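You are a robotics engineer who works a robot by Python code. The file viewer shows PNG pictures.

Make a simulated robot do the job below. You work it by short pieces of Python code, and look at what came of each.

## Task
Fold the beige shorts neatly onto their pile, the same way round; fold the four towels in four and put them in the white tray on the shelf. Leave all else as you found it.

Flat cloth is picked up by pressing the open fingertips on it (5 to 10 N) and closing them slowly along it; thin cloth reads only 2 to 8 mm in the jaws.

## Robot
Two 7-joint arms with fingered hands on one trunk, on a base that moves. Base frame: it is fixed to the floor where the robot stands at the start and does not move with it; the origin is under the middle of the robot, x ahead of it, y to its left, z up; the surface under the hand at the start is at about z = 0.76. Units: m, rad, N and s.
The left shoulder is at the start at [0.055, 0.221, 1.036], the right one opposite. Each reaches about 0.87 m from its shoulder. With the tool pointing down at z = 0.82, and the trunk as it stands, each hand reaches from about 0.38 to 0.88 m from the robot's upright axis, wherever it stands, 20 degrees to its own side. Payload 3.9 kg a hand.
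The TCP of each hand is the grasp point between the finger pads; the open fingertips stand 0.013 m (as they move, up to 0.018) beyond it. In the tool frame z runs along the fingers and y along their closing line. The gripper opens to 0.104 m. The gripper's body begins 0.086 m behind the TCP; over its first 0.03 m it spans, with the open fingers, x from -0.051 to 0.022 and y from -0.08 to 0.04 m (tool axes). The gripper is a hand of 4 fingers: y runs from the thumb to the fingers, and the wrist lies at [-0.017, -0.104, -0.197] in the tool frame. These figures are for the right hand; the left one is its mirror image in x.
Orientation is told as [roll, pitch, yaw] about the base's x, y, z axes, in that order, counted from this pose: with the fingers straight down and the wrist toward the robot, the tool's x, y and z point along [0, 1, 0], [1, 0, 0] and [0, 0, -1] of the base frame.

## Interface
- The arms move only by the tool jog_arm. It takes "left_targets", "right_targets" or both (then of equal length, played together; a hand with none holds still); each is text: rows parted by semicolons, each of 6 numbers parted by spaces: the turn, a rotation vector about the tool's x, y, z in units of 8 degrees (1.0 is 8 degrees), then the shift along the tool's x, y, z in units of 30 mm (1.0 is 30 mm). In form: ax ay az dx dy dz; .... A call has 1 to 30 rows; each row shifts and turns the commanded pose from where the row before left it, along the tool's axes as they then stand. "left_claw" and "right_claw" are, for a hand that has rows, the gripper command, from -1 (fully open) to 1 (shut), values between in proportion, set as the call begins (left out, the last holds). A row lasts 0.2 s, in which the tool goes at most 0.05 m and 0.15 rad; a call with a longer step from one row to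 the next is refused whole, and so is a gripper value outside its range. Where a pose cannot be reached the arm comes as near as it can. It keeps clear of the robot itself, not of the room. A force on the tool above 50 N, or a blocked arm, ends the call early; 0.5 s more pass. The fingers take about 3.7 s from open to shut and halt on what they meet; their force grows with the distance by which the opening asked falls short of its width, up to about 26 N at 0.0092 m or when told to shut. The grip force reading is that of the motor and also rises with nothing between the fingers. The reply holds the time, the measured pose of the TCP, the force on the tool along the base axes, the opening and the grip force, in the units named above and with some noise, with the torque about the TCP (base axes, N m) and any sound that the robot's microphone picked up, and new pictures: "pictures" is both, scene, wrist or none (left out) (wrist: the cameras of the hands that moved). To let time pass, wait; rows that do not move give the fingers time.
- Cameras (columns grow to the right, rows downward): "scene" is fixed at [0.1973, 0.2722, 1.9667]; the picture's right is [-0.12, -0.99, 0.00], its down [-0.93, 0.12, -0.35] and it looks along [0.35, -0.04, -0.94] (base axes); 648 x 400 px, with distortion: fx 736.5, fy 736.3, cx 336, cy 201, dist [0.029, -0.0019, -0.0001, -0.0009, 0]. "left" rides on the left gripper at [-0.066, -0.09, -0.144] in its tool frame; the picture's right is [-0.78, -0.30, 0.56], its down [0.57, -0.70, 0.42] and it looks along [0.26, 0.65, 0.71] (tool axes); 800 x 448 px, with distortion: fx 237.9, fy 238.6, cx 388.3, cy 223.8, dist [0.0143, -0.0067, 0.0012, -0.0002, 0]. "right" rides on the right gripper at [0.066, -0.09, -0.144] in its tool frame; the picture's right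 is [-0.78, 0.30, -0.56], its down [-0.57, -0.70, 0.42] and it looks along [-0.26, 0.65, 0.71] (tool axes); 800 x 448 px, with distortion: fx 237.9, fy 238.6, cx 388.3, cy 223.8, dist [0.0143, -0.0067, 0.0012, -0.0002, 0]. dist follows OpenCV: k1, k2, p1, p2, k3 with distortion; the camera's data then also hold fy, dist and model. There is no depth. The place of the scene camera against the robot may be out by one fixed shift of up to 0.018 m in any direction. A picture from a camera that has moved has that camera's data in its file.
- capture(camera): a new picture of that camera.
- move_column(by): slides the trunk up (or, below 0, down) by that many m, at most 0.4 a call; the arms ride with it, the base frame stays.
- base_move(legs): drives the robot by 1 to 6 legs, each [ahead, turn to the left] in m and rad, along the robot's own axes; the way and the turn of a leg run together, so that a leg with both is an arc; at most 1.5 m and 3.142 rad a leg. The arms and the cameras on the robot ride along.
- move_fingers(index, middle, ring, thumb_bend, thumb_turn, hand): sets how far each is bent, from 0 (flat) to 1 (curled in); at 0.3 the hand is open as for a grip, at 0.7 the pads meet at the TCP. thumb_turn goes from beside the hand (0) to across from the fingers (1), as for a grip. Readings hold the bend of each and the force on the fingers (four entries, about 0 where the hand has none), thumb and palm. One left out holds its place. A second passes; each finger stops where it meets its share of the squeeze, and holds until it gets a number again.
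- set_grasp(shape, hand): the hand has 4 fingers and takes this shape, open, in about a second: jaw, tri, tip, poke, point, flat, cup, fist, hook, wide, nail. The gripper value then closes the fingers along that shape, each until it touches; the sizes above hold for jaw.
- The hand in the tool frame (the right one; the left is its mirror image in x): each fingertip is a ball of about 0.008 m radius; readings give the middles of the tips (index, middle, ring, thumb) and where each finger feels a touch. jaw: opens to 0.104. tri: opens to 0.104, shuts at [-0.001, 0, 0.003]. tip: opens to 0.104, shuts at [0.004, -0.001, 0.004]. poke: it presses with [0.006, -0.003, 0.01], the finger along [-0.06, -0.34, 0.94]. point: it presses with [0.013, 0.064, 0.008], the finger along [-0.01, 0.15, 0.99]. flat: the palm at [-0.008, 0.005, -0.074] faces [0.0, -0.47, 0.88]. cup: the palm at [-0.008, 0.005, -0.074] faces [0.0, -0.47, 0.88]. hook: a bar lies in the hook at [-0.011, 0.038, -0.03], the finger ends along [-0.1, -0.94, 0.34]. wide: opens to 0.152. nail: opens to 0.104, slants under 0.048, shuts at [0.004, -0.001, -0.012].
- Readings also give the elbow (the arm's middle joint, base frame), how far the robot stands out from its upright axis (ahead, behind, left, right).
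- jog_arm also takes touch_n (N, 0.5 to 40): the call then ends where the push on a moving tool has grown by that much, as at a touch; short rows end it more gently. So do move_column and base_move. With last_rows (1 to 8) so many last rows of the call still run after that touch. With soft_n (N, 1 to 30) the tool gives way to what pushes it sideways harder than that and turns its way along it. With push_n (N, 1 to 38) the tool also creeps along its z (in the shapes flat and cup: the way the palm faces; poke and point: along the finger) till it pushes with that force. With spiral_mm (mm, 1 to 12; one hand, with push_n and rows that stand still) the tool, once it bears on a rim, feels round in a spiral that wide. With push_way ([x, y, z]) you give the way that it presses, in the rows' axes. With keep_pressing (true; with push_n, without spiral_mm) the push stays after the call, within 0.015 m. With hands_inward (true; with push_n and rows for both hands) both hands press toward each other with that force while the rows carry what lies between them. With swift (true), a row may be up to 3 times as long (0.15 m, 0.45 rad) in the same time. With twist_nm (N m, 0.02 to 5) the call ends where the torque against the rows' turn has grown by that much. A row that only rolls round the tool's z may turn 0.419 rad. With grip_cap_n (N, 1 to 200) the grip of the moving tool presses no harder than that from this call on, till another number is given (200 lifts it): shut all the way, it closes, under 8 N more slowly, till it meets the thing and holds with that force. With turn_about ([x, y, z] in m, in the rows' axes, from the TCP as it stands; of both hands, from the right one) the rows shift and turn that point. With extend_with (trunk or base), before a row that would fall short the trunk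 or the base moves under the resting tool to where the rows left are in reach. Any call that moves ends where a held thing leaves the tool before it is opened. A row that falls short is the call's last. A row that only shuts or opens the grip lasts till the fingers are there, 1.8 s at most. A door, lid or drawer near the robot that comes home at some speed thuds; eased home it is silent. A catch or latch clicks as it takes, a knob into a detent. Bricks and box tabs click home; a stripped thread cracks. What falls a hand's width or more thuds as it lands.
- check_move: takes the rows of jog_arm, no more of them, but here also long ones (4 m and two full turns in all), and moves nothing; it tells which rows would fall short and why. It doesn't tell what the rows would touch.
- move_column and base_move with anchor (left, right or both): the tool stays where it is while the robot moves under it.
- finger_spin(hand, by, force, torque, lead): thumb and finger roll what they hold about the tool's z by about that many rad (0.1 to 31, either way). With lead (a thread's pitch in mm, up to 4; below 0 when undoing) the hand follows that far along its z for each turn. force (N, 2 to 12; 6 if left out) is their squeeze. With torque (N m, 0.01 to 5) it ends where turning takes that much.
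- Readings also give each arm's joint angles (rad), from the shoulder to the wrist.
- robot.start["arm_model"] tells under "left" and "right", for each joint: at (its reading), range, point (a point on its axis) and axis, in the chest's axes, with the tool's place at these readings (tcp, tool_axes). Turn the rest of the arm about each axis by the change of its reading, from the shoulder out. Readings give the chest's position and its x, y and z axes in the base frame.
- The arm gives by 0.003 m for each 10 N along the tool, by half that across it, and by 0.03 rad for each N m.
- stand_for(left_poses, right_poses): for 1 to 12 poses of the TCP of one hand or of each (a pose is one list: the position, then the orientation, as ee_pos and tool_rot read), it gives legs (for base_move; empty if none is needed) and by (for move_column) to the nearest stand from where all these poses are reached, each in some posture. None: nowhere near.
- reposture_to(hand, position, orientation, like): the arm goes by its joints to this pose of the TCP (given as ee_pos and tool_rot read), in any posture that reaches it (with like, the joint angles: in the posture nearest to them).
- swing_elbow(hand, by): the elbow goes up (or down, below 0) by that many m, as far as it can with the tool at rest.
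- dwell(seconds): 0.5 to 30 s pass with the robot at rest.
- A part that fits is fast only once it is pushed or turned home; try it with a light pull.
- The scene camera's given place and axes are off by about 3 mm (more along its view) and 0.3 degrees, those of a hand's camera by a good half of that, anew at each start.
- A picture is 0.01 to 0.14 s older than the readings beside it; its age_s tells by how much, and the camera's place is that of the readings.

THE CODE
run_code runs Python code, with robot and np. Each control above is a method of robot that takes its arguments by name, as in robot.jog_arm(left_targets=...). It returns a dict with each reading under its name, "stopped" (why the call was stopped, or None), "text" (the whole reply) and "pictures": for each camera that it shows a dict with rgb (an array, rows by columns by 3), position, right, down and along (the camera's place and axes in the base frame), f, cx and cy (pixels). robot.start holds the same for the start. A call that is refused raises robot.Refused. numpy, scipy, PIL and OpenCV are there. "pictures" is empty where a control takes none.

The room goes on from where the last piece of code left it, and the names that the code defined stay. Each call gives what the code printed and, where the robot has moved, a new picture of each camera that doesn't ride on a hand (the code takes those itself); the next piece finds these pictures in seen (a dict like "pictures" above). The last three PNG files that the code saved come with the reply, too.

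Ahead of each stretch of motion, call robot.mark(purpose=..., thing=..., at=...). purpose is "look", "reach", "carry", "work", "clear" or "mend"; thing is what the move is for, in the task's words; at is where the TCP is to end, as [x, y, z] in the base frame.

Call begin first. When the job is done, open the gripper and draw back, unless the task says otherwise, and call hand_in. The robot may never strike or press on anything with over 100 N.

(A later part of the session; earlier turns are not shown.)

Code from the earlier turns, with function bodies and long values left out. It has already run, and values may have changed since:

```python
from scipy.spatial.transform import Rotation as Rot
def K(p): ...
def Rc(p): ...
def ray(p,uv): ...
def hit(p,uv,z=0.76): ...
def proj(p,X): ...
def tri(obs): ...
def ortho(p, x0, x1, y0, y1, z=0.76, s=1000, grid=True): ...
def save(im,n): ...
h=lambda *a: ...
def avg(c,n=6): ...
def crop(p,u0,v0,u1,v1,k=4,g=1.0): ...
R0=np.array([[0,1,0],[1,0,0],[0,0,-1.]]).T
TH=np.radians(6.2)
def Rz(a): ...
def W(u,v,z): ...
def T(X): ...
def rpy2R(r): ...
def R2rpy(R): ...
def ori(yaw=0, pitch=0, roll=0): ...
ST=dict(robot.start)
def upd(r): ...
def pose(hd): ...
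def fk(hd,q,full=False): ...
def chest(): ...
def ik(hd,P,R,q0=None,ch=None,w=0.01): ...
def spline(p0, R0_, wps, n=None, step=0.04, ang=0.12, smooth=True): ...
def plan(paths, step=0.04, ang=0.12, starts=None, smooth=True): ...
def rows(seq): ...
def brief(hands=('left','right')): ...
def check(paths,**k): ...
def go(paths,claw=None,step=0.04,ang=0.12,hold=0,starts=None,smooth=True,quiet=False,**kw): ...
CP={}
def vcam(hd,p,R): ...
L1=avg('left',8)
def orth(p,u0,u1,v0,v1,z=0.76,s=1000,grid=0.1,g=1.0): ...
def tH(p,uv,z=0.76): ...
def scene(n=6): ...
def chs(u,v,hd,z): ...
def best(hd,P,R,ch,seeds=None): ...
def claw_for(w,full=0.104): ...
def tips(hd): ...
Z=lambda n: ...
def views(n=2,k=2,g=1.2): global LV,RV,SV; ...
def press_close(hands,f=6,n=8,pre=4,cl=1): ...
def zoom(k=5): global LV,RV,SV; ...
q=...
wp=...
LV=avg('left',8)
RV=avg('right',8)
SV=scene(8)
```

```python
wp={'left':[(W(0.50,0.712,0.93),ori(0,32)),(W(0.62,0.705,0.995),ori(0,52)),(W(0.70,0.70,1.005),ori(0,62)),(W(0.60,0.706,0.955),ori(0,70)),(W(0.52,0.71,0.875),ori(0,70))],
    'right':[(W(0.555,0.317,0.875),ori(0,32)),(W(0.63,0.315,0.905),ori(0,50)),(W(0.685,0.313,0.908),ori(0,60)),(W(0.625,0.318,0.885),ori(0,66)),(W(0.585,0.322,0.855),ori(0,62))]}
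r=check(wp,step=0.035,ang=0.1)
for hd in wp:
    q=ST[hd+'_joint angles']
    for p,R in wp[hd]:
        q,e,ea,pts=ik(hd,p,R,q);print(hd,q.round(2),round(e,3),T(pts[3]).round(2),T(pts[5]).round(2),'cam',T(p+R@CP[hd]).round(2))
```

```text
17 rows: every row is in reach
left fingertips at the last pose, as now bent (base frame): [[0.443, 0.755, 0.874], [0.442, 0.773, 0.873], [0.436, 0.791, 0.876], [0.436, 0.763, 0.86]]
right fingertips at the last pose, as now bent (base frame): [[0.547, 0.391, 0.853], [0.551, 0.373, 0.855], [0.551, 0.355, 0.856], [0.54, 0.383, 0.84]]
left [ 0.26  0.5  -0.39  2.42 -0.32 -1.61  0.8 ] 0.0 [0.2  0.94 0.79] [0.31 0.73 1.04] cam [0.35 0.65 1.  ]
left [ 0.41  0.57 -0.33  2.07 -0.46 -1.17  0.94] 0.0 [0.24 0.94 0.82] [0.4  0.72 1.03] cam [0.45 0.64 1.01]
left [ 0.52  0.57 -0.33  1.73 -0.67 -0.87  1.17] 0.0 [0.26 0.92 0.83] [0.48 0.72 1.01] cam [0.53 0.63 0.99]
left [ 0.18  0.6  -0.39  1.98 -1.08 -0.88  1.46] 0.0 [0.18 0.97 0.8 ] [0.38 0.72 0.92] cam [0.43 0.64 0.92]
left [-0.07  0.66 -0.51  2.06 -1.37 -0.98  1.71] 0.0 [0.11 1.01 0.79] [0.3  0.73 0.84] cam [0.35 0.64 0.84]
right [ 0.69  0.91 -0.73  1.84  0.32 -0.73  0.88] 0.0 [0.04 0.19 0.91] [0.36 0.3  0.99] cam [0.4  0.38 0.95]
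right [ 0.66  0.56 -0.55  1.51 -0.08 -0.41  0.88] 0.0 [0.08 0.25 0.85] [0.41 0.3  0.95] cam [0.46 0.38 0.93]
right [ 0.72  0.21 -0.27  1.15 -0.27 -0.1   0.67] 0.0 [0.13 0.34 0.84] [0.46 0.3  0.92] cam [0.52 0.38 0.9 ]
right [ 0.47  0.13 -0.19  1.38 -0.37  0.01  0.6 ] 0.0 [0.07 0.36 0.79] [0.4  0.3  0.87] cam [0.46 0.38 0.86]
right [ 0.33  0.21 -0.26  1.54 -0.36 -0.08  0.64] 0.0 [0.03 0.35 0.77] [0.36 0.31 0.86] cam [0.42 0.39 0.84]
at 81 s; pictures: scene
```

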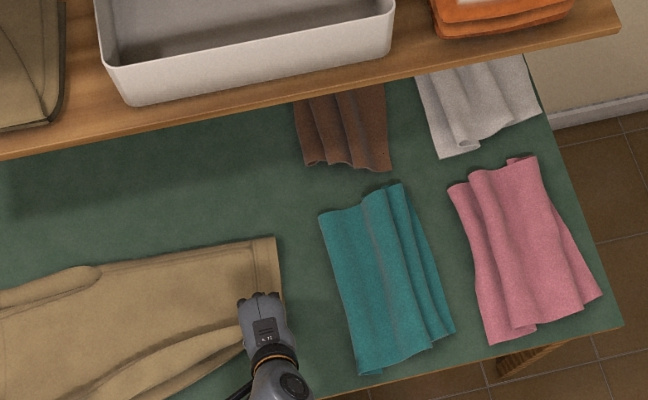

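```python
robot.mark(purpose='mend',thing='beige shorts',at=W(0.52,0.71,0.875).tolist())
r=upd(robot.move_column(by=0.13,anchor='both'));brief()
r=check(wp,step=0.035,ang=0.1)
if 'every row' in r['text']:
    r=go(wp,step=0.035,ang=0.1)
    views(3)
    save(orth(SV,0.33,0.85,0.15,0.75,0.765,1800,0.05,1.2),'c.png')
```

```text
left T [0.4147 0.7155 0.8145] rpy [  0.2 -12.   -0.1] F [0.4, -0.1, -0.9] w 0.0 gf 26.1 elb [0.05 0.98 0.9 ]
right T [0.496  0.3178 0.807 ] rpy [  0.1 -15.1  -0.1] F [0.2, 0.2, -0.8] w 0.0 gf 26.1 elb [0.01 0.2  1.  ]
t 83.6 stopped None chest [-0.0772  0.6609  1.1619]
17 rows: every row is in reach
left fingertips at the last pose, as now bent (base frame): [[0.443, 0.756, 0.874], [0.442, 0.774, 0.874], [0.437, 0.791, 0.876], [0.436, 0.763, 0.861]]
right fingertips at the last pose, as now bent (base frame): [[0.548, 0.391, 0.854], [0.552, 0.373, 0.855], [0.551, 0.355, 0.857], [0.541, 0.383, 0.84]]
left T [0.5194 0.7102 0.8761] rpy [ -0.4 -69.9   0.2] F [0.1, -0.2, -1.0] w 0.0 gf 26.2 elb [0.09 0.99 0.91]
right T [0.5854 0.3223 0.856 ] rpy [ -0.1 -62.    0.1] F [-1.6, 0.2, -0.7] w 0.0 gf 26.1 elb [0.03 0.4  0.89]
t 87.6 stopped None chest [-0.0772  0.661   1.1621]
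at 88 s; pictures: scene, a.png, b.png, c.png
```

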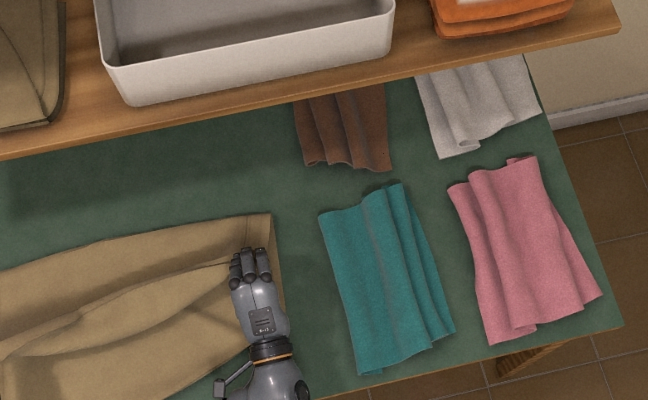

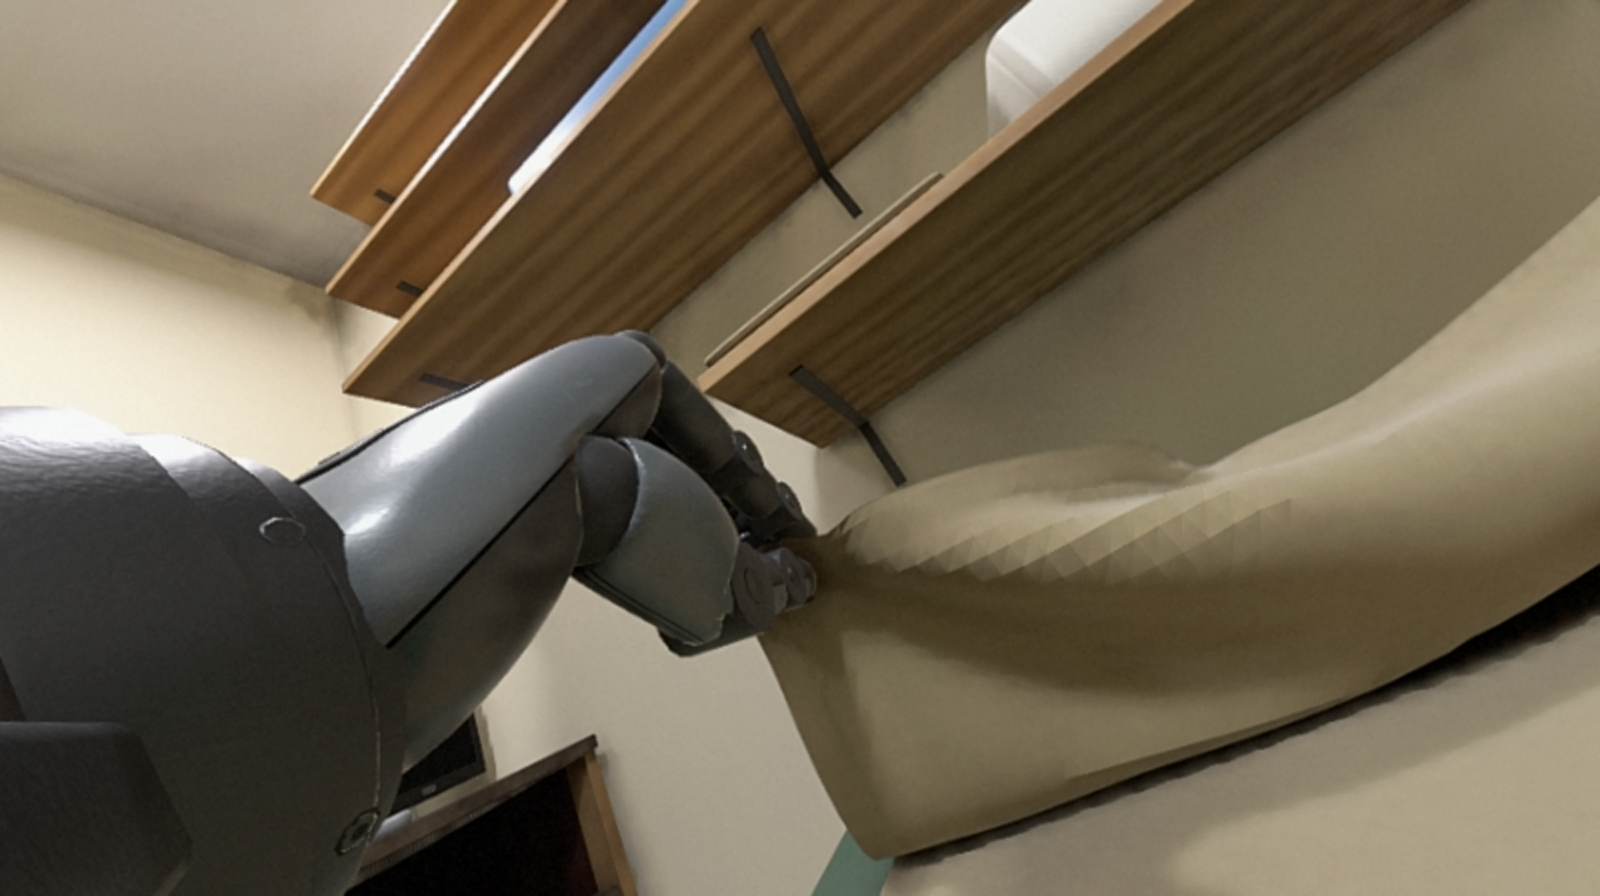

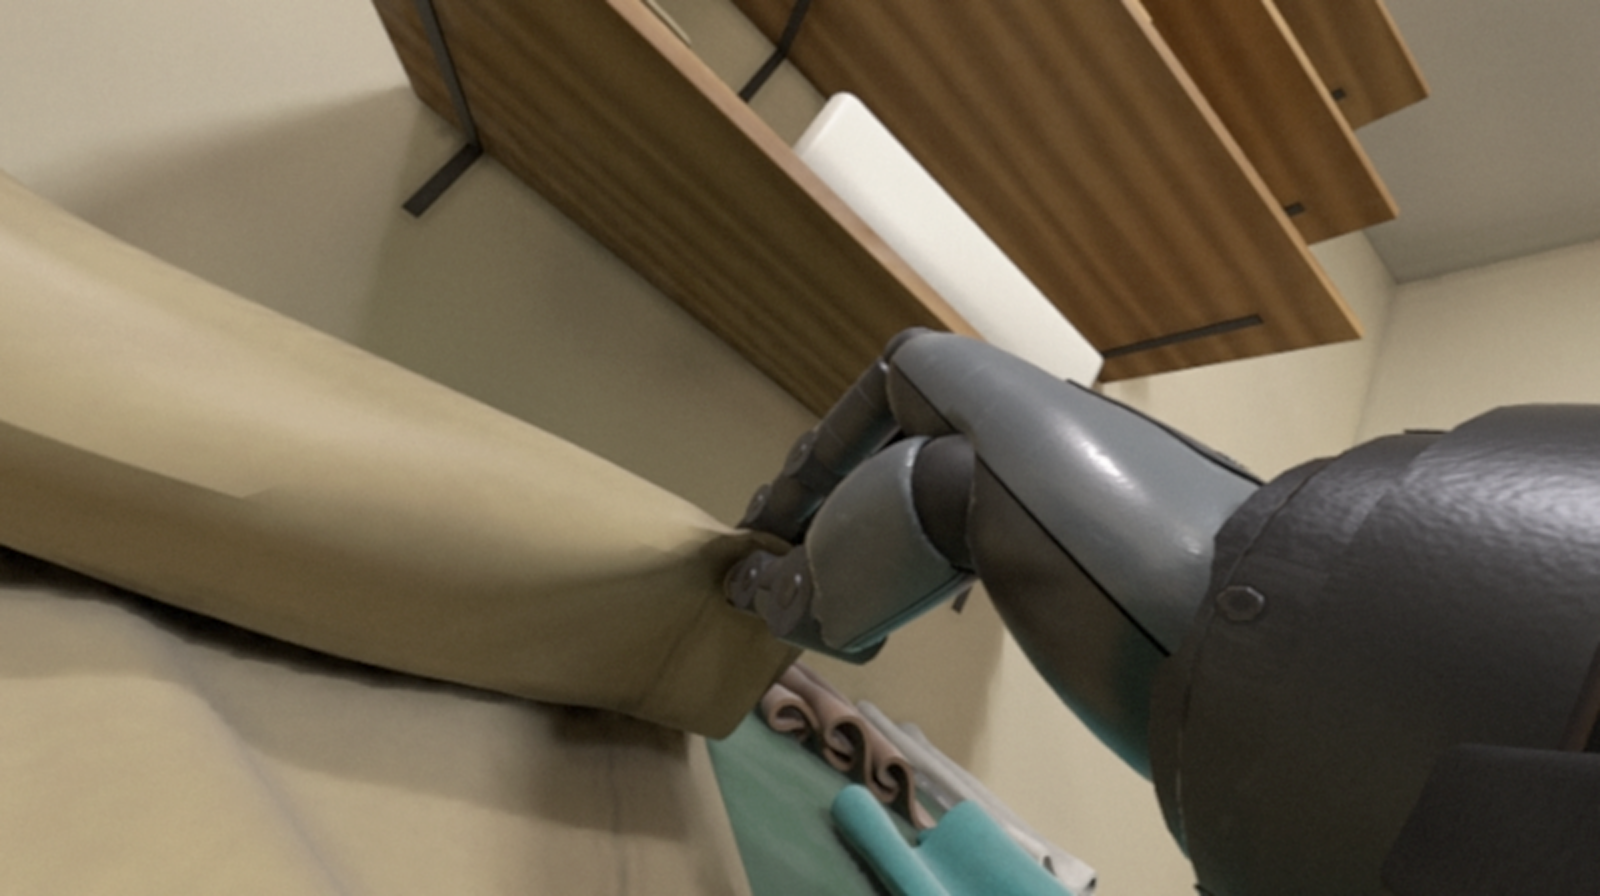

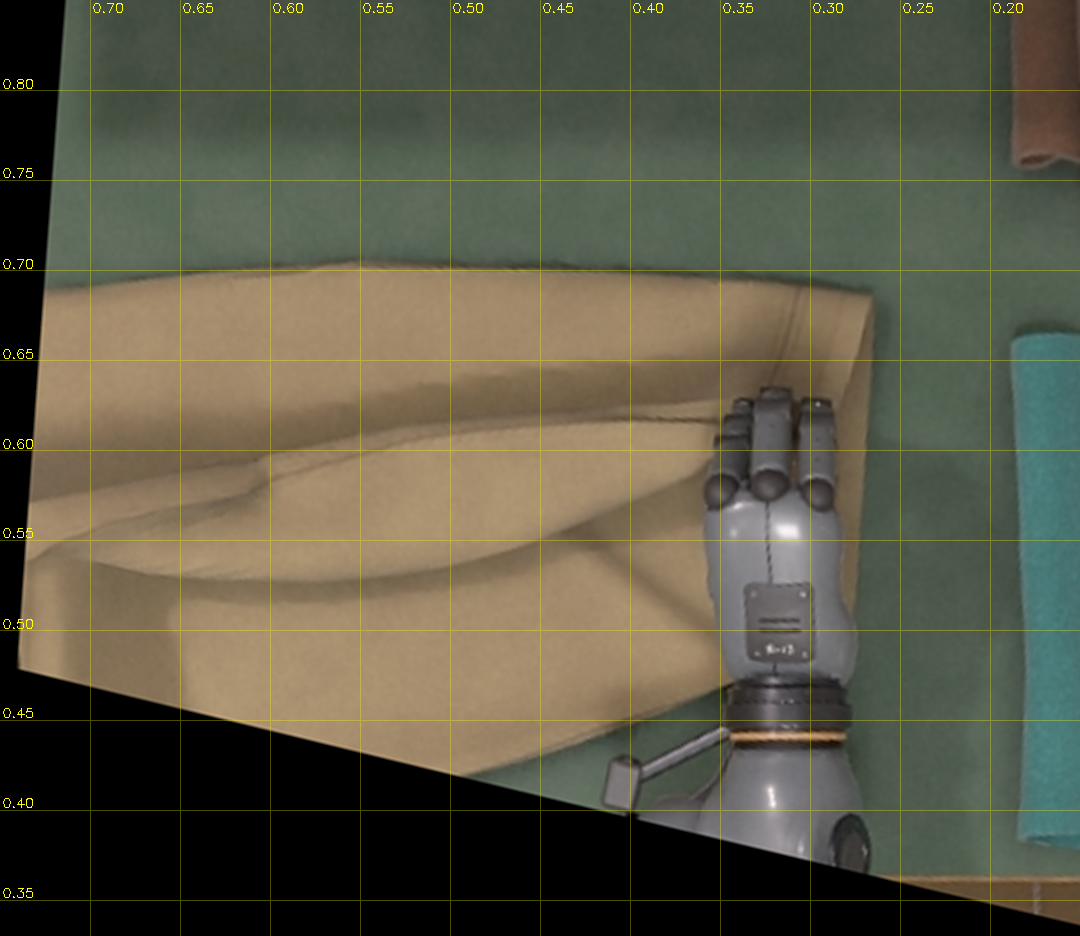

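```python
wp={'left':[(W(0.475,0.713,0.83),ori(0,55)),(W(0.445,0.716,0.792),ori(0,40))],
    'right':[(W(0.555,0.321,0.825),ori(0,50)),(W(0.530,0.320,0.792),ori(0,38))]}
robot.mark(purpose='work',thing='beige shorts',at=W(0.445,0.716,0.792).tolist())
r=go(wp,step=0.02,ang=0.08)
views(3)
save(orth(SV,0.33,0.85,0.15,0.75,0.765,1800,0.05,1.2),'c.png')
```

```text
left T [0.4455 0.7156 0.7916] rpy [ -0.1 -40.2   0.3] F [0.7, 0.1, -0.3] w 0.0 gf 25.8 elb [0.02 0.99 0.91]
right T [0.5298 0.3198 0.7921] rpy [  0.  -37.8   0.1] F [0.0, -0.2, -0.5] w 0.0 gf 26.2 elb [-0.02  0.31  0.9 ]
t 90.1 stopped None chest [-0.0771  0.6609  1.1621]
at 90 s; pictures: scene, a.png, b.png, c.png
```

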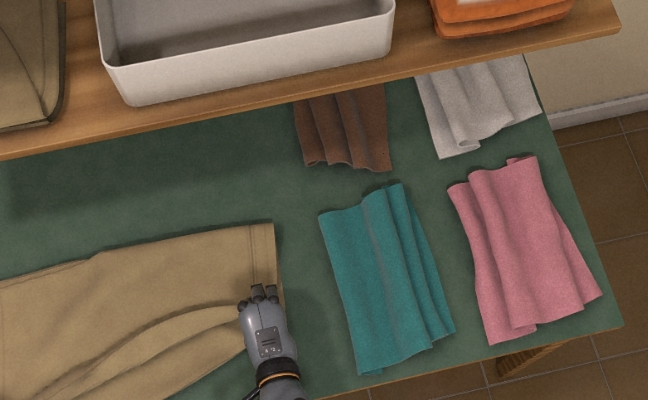

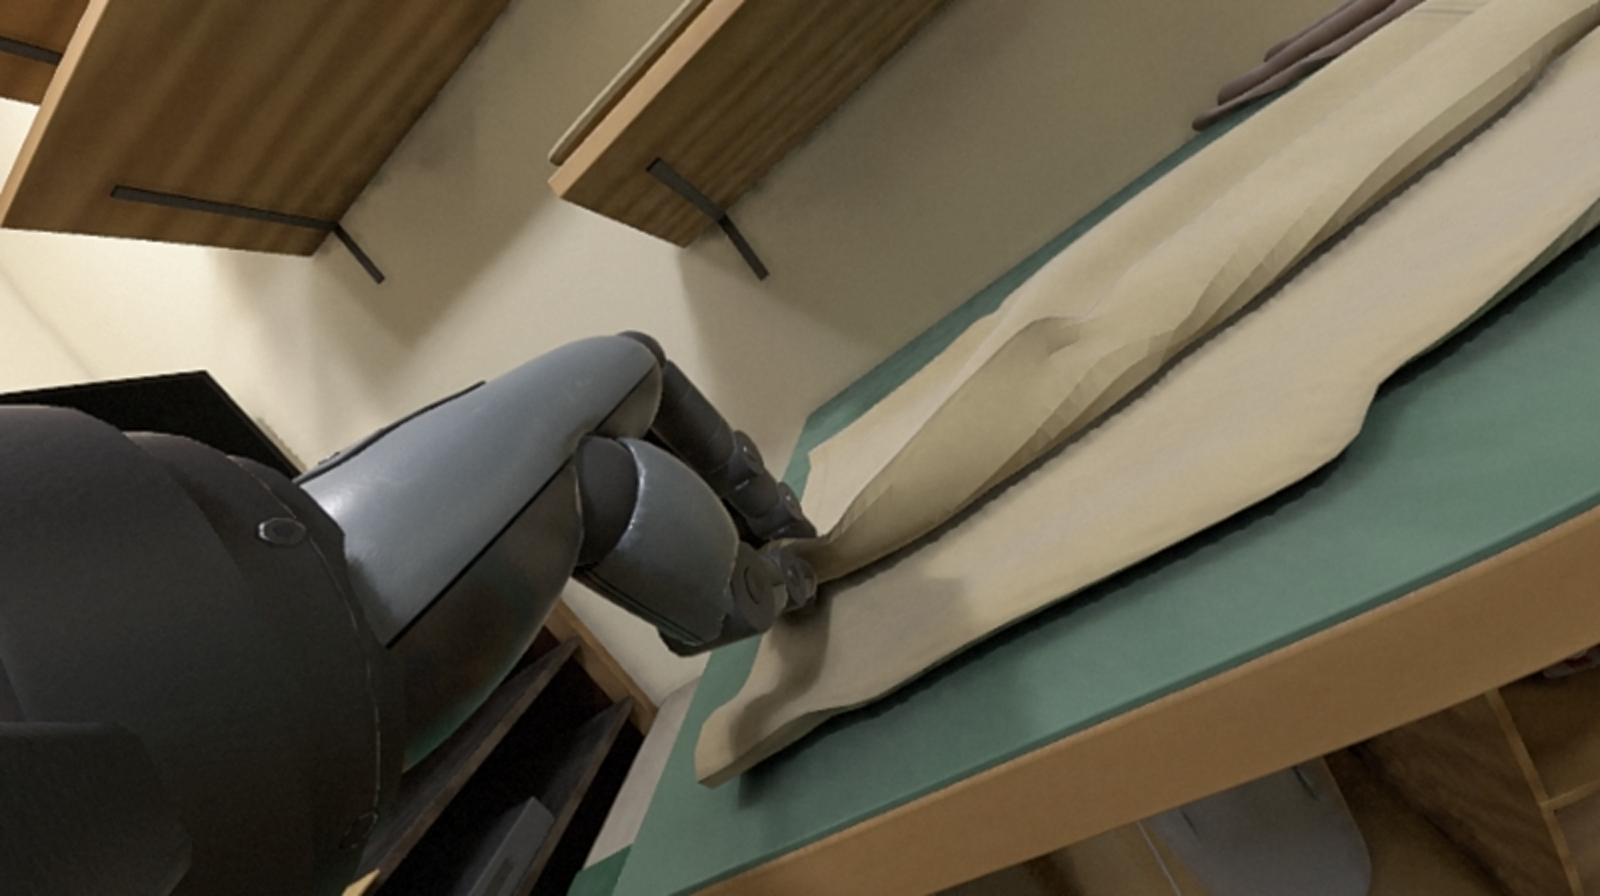

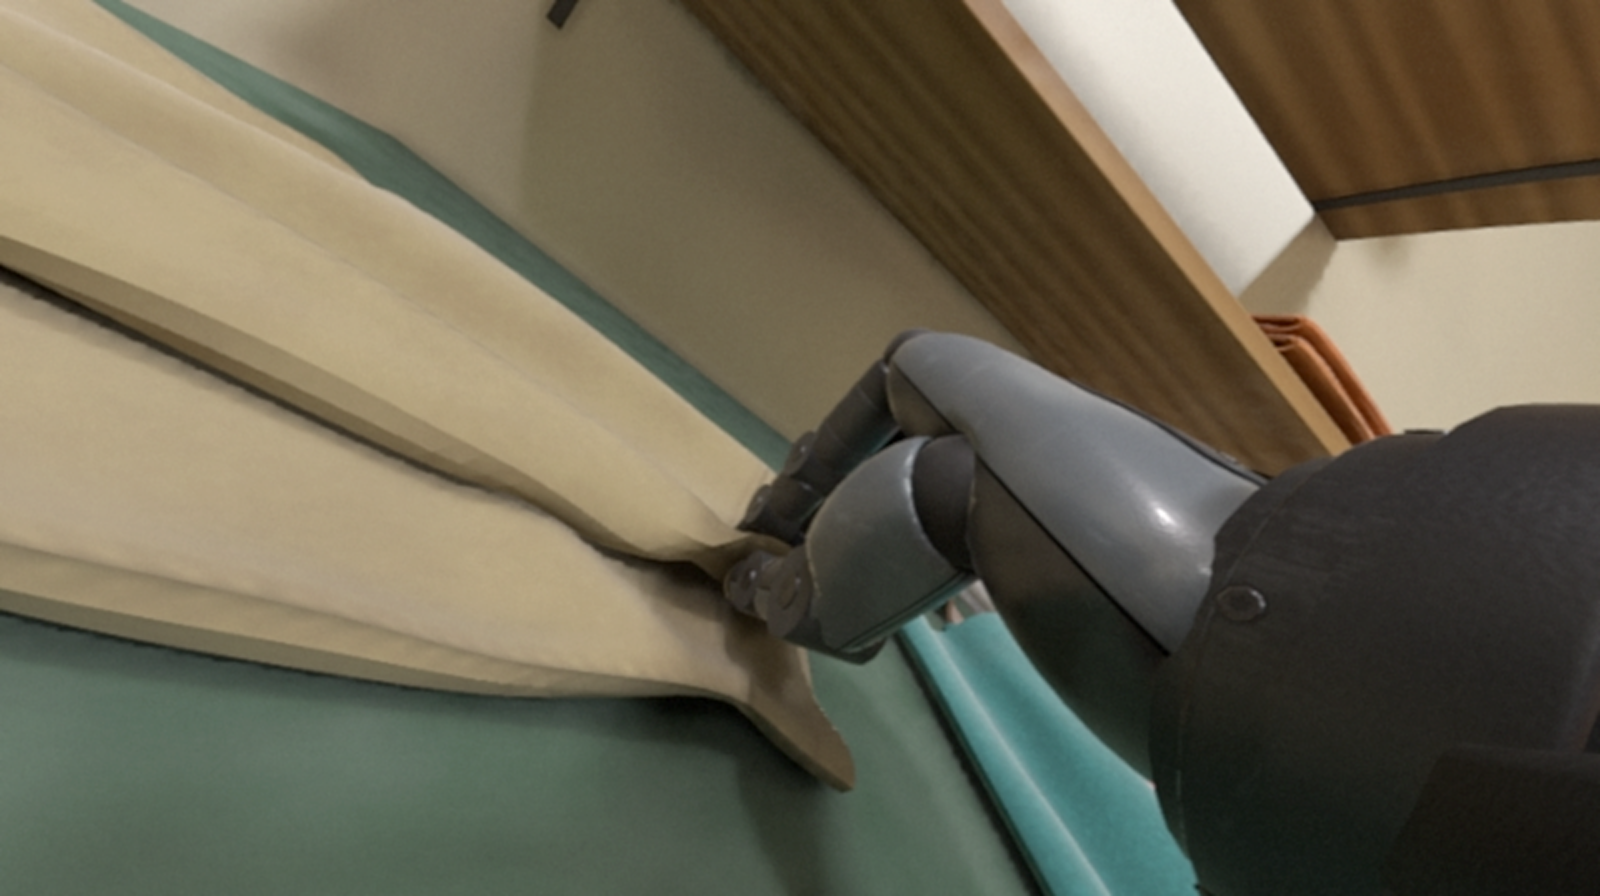

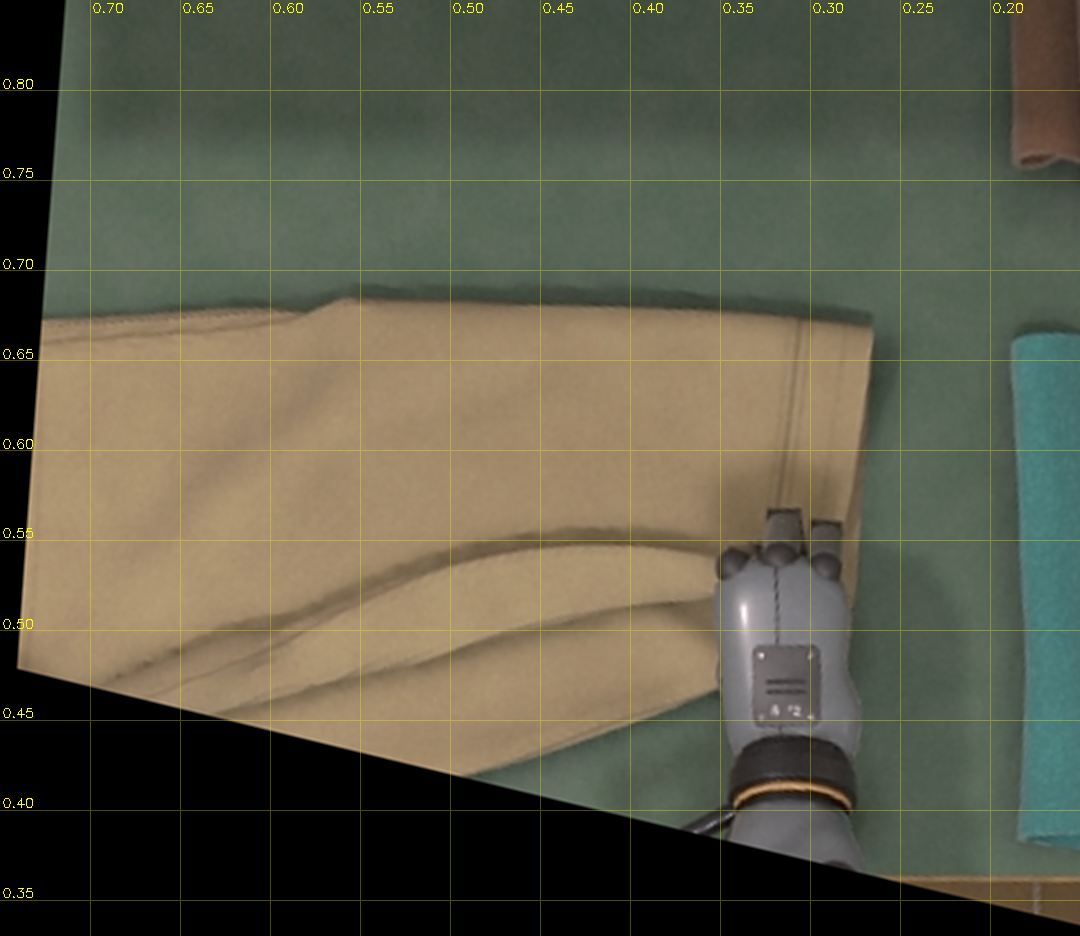

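```python
robot.mark(purpose='clear',thing='beige shorts',at=W(0.40,0.716,0.83).tolist())
r=go({'left':[(W(0.442,0.716,0.788),ori(0,18))],'right':[(W(0.527,0.320,0.788),ori(0,18))]},claw={'left':claw_for(0.035),'right':claw_for(0.035)},ang=0.06,hold=1)
r=go({'left':[(W(0.40,0.716,0.784),ori(0,8)),(W(0.375,0.716,0.788),ori(0,2)),(W(0.375,0.716,0.83),ori(0,0))],
      'right':[(W(0.485,0.320,0.784),ori(0,8)),(W(0.45,0.320,0.788),ori(0,2)),(W(0.44,0.335,0.83),ori(0,0))]},step=0.02)
views(3)
save(orth(SV,0.33,0.85,0.15,0.75,0.765,1800,0.05,1.2),'c.png')
```

```text
left T [0.4418 0.7173 0.7881] rpy [ -0.2 -18.3   0.3] F [0.0, 0.2, -0.4] w 0.0354 gf 0.0 elb [0.04 0.97 0.9 ]
right T [0.526  0.3201 0.7883] rpy [ -0.1 -18.    0.1] F [0.1, -0.4, -0.4] w 0.0357 gf 0.1 elb [0.02 0.24 0.96]
t 92.1 stopped None chest [-0.0775  0.6611  1.1611]
left T [0.3755 0.716  0.8305] rpy [-0.1  0.3 -0.3] F [-0.2, 0.3, -0.5] w 0.0354 gf 0.2 elb [0.05 0.96 0.89]
right T [0.4403 0.3352 0.8292] rpy [ 0.1 -0.2 -0.1] F [0.5, 0.1, -0.5] w 0.0357 gf 0.1 elb [0.01 0.19 1.01]
t 93.8 stopped None chest [-0.0769  0.6609  1.162 ]
at 94 s; pictures: scene, a.png, b.png, c.png
```

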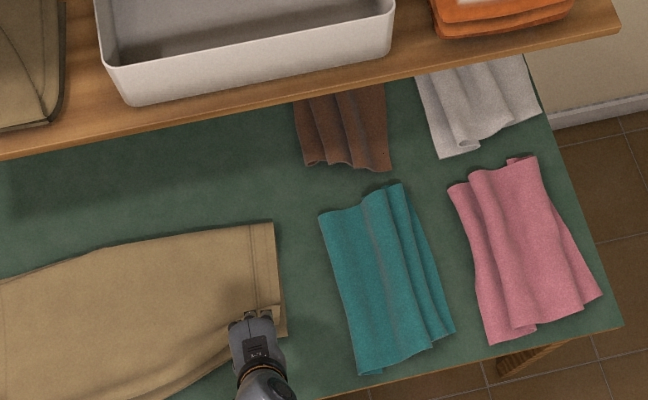

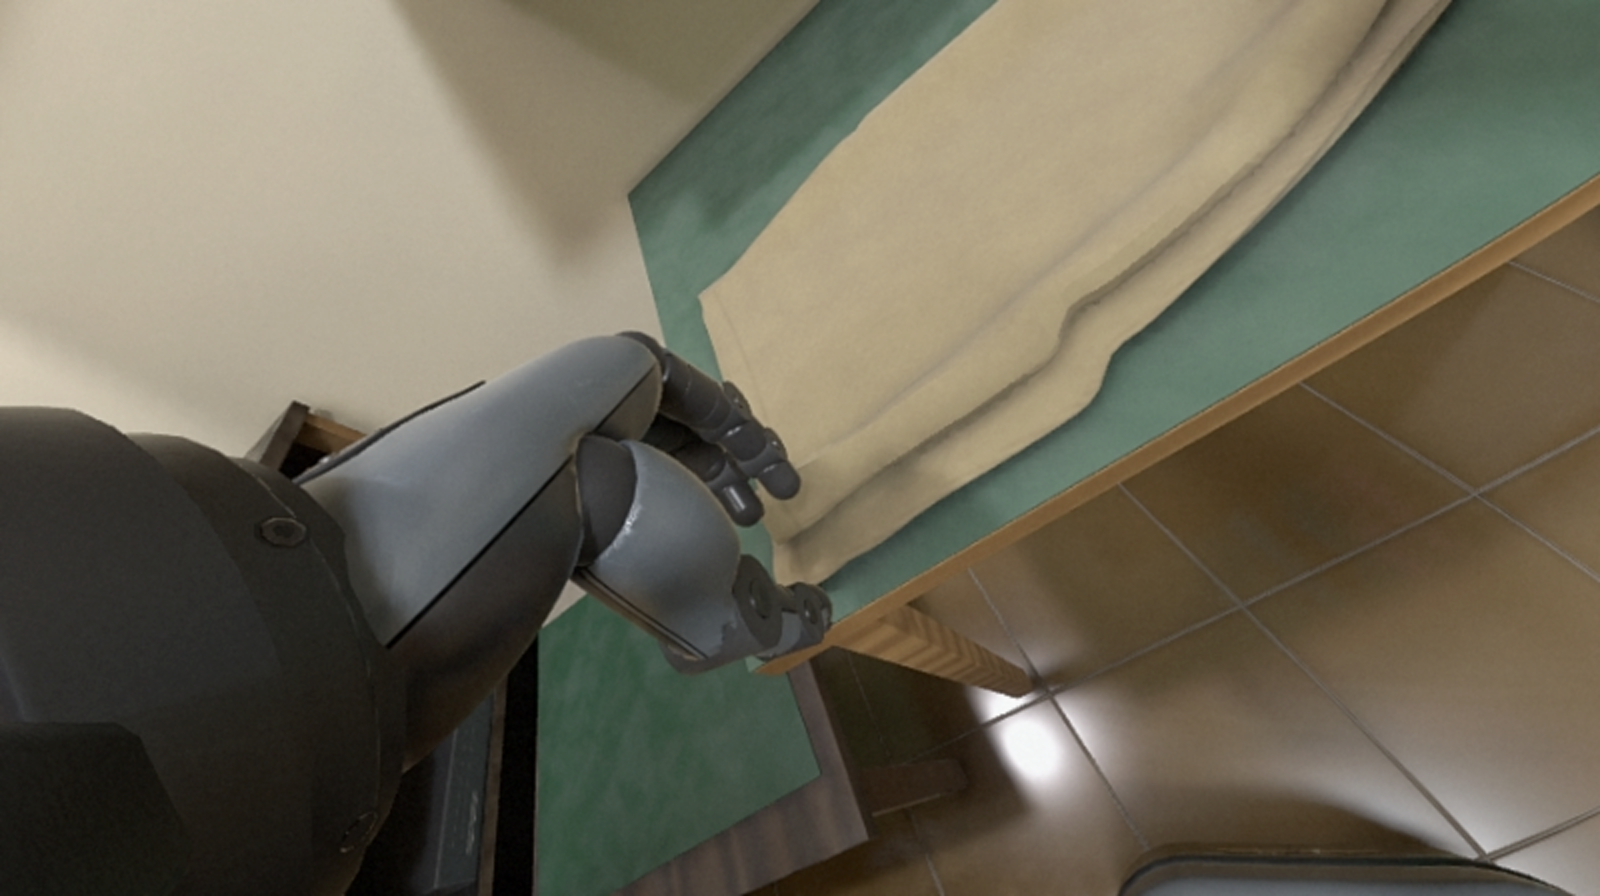

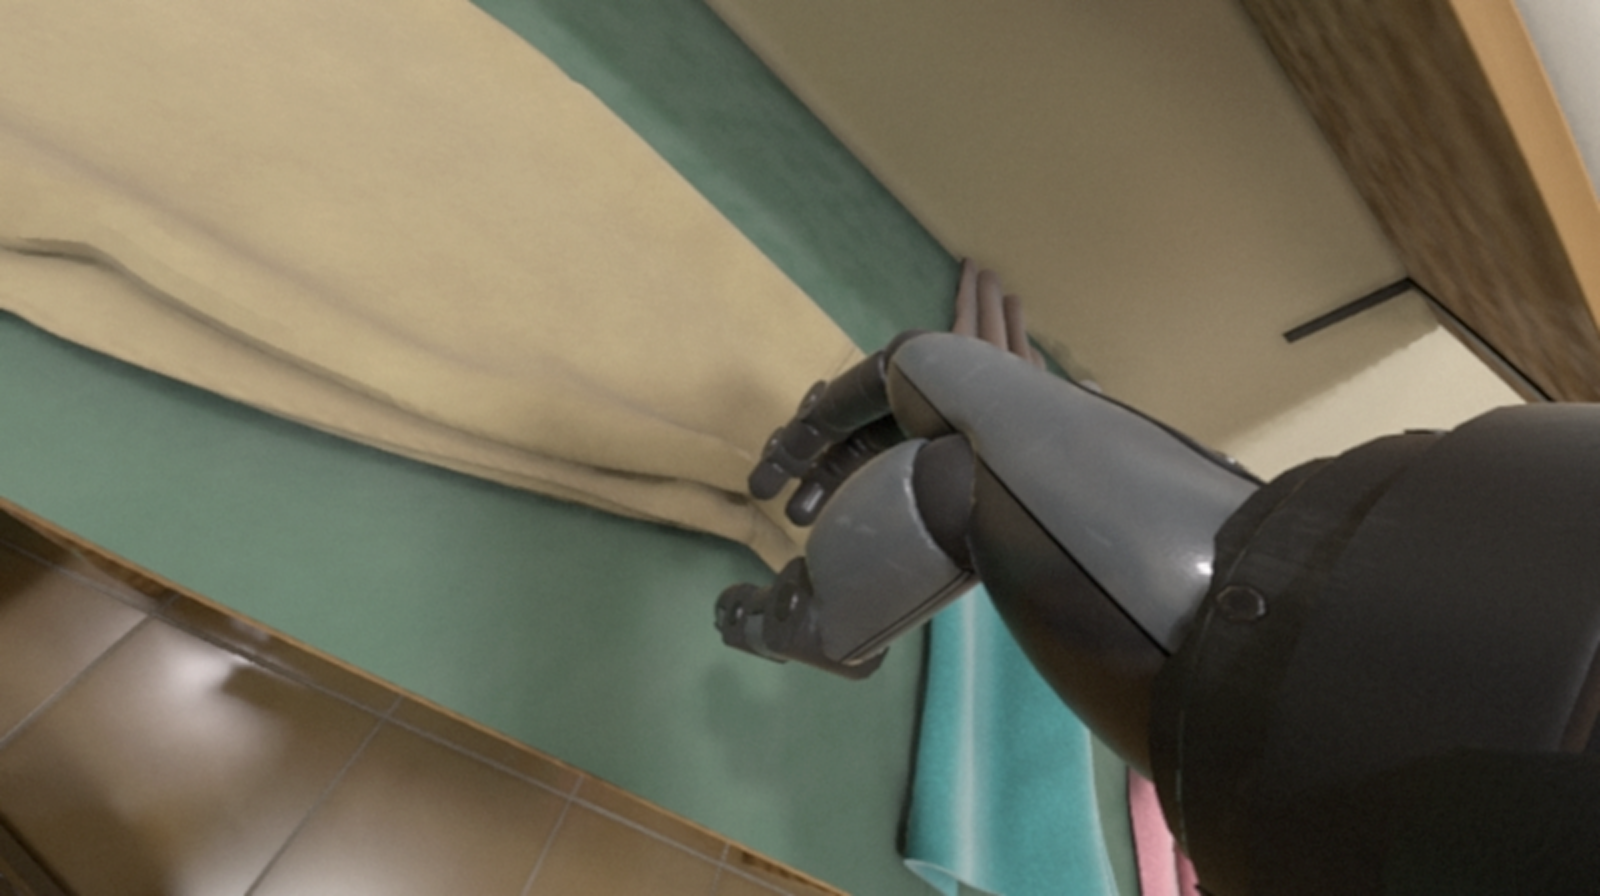

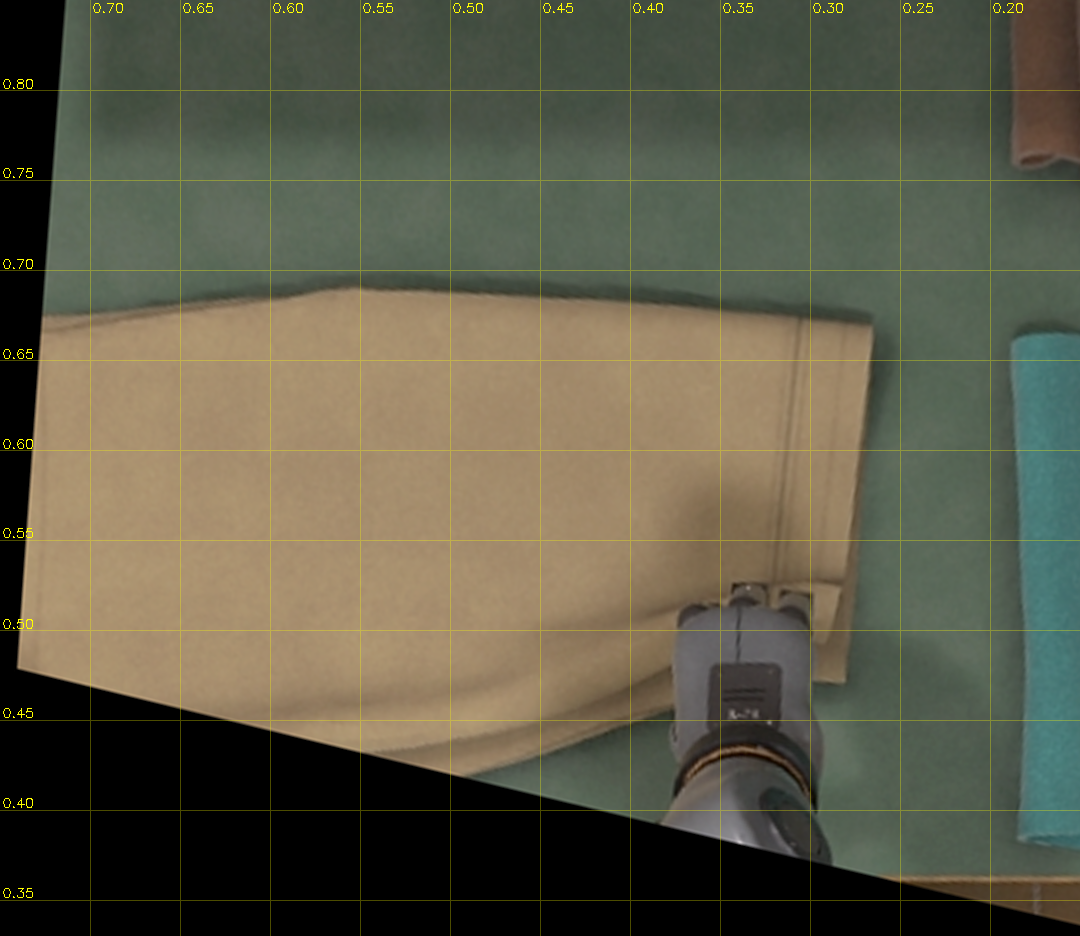

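```python
cL=vcam('left',W(0.5194,0.7102,0.8761),Rz(TH)@Rot.from_euler('xyz',[-0.4,-69.9,0.2],degrees=True).as_matrix()@R0)
cR=vcam('right',W(0.5854,0.3223,0.856),Rz(TH)@Rot.from_euler('xyz',[-0.1,-62,0.1],degrees=True).as_matrix()@R0)
for n,o in [('upper corner',[(cL,h(343,391)),(L1,h(532,237))]),('upper bracket',[(cL,h(824,176)),(cR,h(783,55))]),('tray rim corner',[(cL,h(992,40)),(cR,h(838,93))]),('low bracket',[(cL,h(862,425)),(cR,h(478,150))])]:
    X,e=tri(o);print(n,T(X),np.round(e,3))
def tilt(beta,R): return Rz(TH)@Rot.from_euler('y',-beta,degrees=True).as_matrix()@Rz(-TH)@R
for st,lst in [((0.02,0.63,-18,1.162),[('left',(0.672,0.537,0.775),ori(-88)),('right',(0.431,0.553,0.775),ori(-15))]),
 ((0.02,0.63,-18,1.41),[('left',(0.62,0.77,1.40),tilt(70,ori(0))),('right',(0.62,0.535,1.40),tilt(70,ori(60)))]),
 ((0.12,0.61,0,1.41),[('left',(1.0,0.77,1.41),tilt(85,ori(0))),('right',(1.0,0.535,1.415),tilt(90,ori(60))),('left',(0.745,0.77,1.15),tilt(55,ori(0))),('right',(0.745,0.535,1.15),tilt(55,ori(60)))])]:
    for hd,p,R in lst:
        q,e,ea,pts=ik(hd,W(*p),R,None,chs(*st));print(st,hd,p,round(e,3),round(ea,2),q.round(2),T(pts[3]).round(2),T(pts[5]).round(2))
```

```text
upper corner [0.7205 1.3114 1.4951] [0. 0.]
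upper bracket [1.0557 0.5276 1.4924] [0.006 0.006]
tray rim corner [0.7379 0.4107 1.1837] [0.002 0.002]
low bracket [1.0568 0.7147 1.078 ] [0.005 0.005]
(0.02, 0.63, -18, 1.162) left (0.672, 0.537, 0.775) 0.0 0.0 [ 0.65  0.26 -0.25  1.22  0.92 -1.36 -0.89] [0.37 0.8  0.96] [0.68 0.64 0.97]
(0.02, 0.63, -18, 1.162) right (0.431, 0.553, 0.775) 0.0 0.0 [ 0.4   0.36 -1.24  1.98 -0.14 -1.58  1.32] [0.12 0.29 0.91] [0.33 0.56 0.97]
(0.02, 0.63, -18, 1.41) left (0.62, 0.77, 1.4) 0.0 0.0 [-0.13  0.52 -0.08  2.41 -0.8  -0.76  1.06] [0.19 0.96 1.16] [0.4  0.79 1.37]
(0.02, 0.63, -18, 1.41) right (0.62, 0.535, 1.4) 0.0 0.0 [ 0.94  0.73 -0.92  2.04  0.08 -0.52  0.15] [0.21 0.19 1.31] [0.42 0.44 1.43]
(0.12, 0.61, 0, 1.41) left (1.0, 0.77, 1.41) 0.0 0.0 [ 1.22  0.61 -1.15  0.71 -1.35 -0.77  2.7 ] [0.48 0.92 1.36] [0.79 0.79 1.32]
(0.12, 0.61, 0, 1.41) right (1.0, 0.535, 1.415) 0.0 0.0 [ 1.06  0.38 -0.56  0.93  0.21  0.18 -0.5 ] [0.47 0.35 1.31] [0.8  0.44 1.38]
(0.12, 0.61, 0, 1.41) left (0.745, 0.77, 1.15) 0.0 0.0 [ 0.13  0.67 -0.64  1.78 -1.15 -0.69  1.78] [0.25 1.   1.18] [0.52 0.79 1.18]
(0.12, 0.61, 0, 1.41) right (0.745, 0.535, 1.15) 0.0 0.0 [ 0.33  0.76 -0.78  1.9  -0.23 -0.37  0.22] [0.3  0.21 1.21] [0.56 0.44 1.23]
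at 94 s; pictures: none, as the robot has not moved
```

```python
robot.mark(purpose='reach',thing='beige shorts',at=W(0.672,0.537,0.80).tolist())
r=upd(robot.base_move(legs=[[0.10,0.0]]));brief()
wp={'left':[(W(0.60,0.62,0.835),ori(-45)),(W(0.672,0.537,0.805),ori(-88))],'right':[(W(0.47,0.43,0.835),ori(-8)),(W(0.431,0.550,0.805),ori(-15,2))]}
r=check(wp)
if 'every row' in r['text']:
    r=go(wp,claw={'left':claw_for(0.06),'right':claw_for(0.068)})
    views(4)
    save(np.hstack([orth(LV,0.52,0.78,0.4,0.7,0.768,2600,0.05,1.1),orth(RV,0.33,0.59,0.45,0.75,0.765,2600,0.05,1.1)]),'c.png')
    print(tips('left'),tips('right'))
```

```text
left T [0.4722 0.6846 0.8296] rpy [ 0.   0.3 -0.3] F [-0.1, 0.0, -0.5] w 0.0354 gf 0.0 elb [0.14 0.93 0.89]
right T [0.5374 0.3038 0.8285] rpy [ 0.2 -0.2 -0. ] F [0.7, -0.1, -0.5] w 0.0357 gf 0.1 elb [0.1  0.16 1.01]
t 95.3 stopped None chest [0.0201 0.6298 1.1618]
13 rows: every row is in reach
left fingertips at the last pose, as now bent (base frame): [[0.604, 0.579, 0.802], [0.624, 0.583, 0.802], [0.644, 0.586, 0.806], [0.605, 0.633, 0.803]]
right fingertips at the last pose, as now bent (base frame): [[0.394, 0.599, 0.802], [0.392, 0.579, 0.802], [0.388, 0.558, 0.806], [0.342, 0.598, 0.801]]
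left T [0.6709 0.5369 0.806 ] rpy [  0.1  -0.1 -87.9] F [-0.3, 0.4, -0.4] w 0.0589 gf 0.1 elb [0.39 0.84 0.99]
right T [0.4295 0.5504 0.8054] rpy [ -0.2  -2.1 -14.9] F [0.1, 0.3, -0.1] w 0.0661 gf 0.0 elb [0.13 0.28 0.92]
t 98.5 stopped None chest [0.0188 0.6304 1.1622]
Traceback (most recent call last):
  File "code40", line 9, in <module>
    save(np.hstack([orth(LV,0.52,0.78,0.4,0.7,0.768,2600,0.05,1.1),orth(RV,0.33,0.59,0.45,0.75,0.765,2600,0.05,1.1)]),'c.png')
         ~~~~~~~~~^^^^^^^^^^^^^^^^^^^^^^^^^^^^^^^^^^^^^^^^^^^^^^^^^^^^^^^^^^^^^^^^^^^^^^^^^^^^^^^^^^^^^^^^^^^^^^^^^^^
ValueError: all the input array dimensions except for the concatenation axis must match exactly, but along dimension 0, the array at index 0 has size 676 and the array at index 1 has size 675
at 99 s; pictures: scene, a.png, b.png
```

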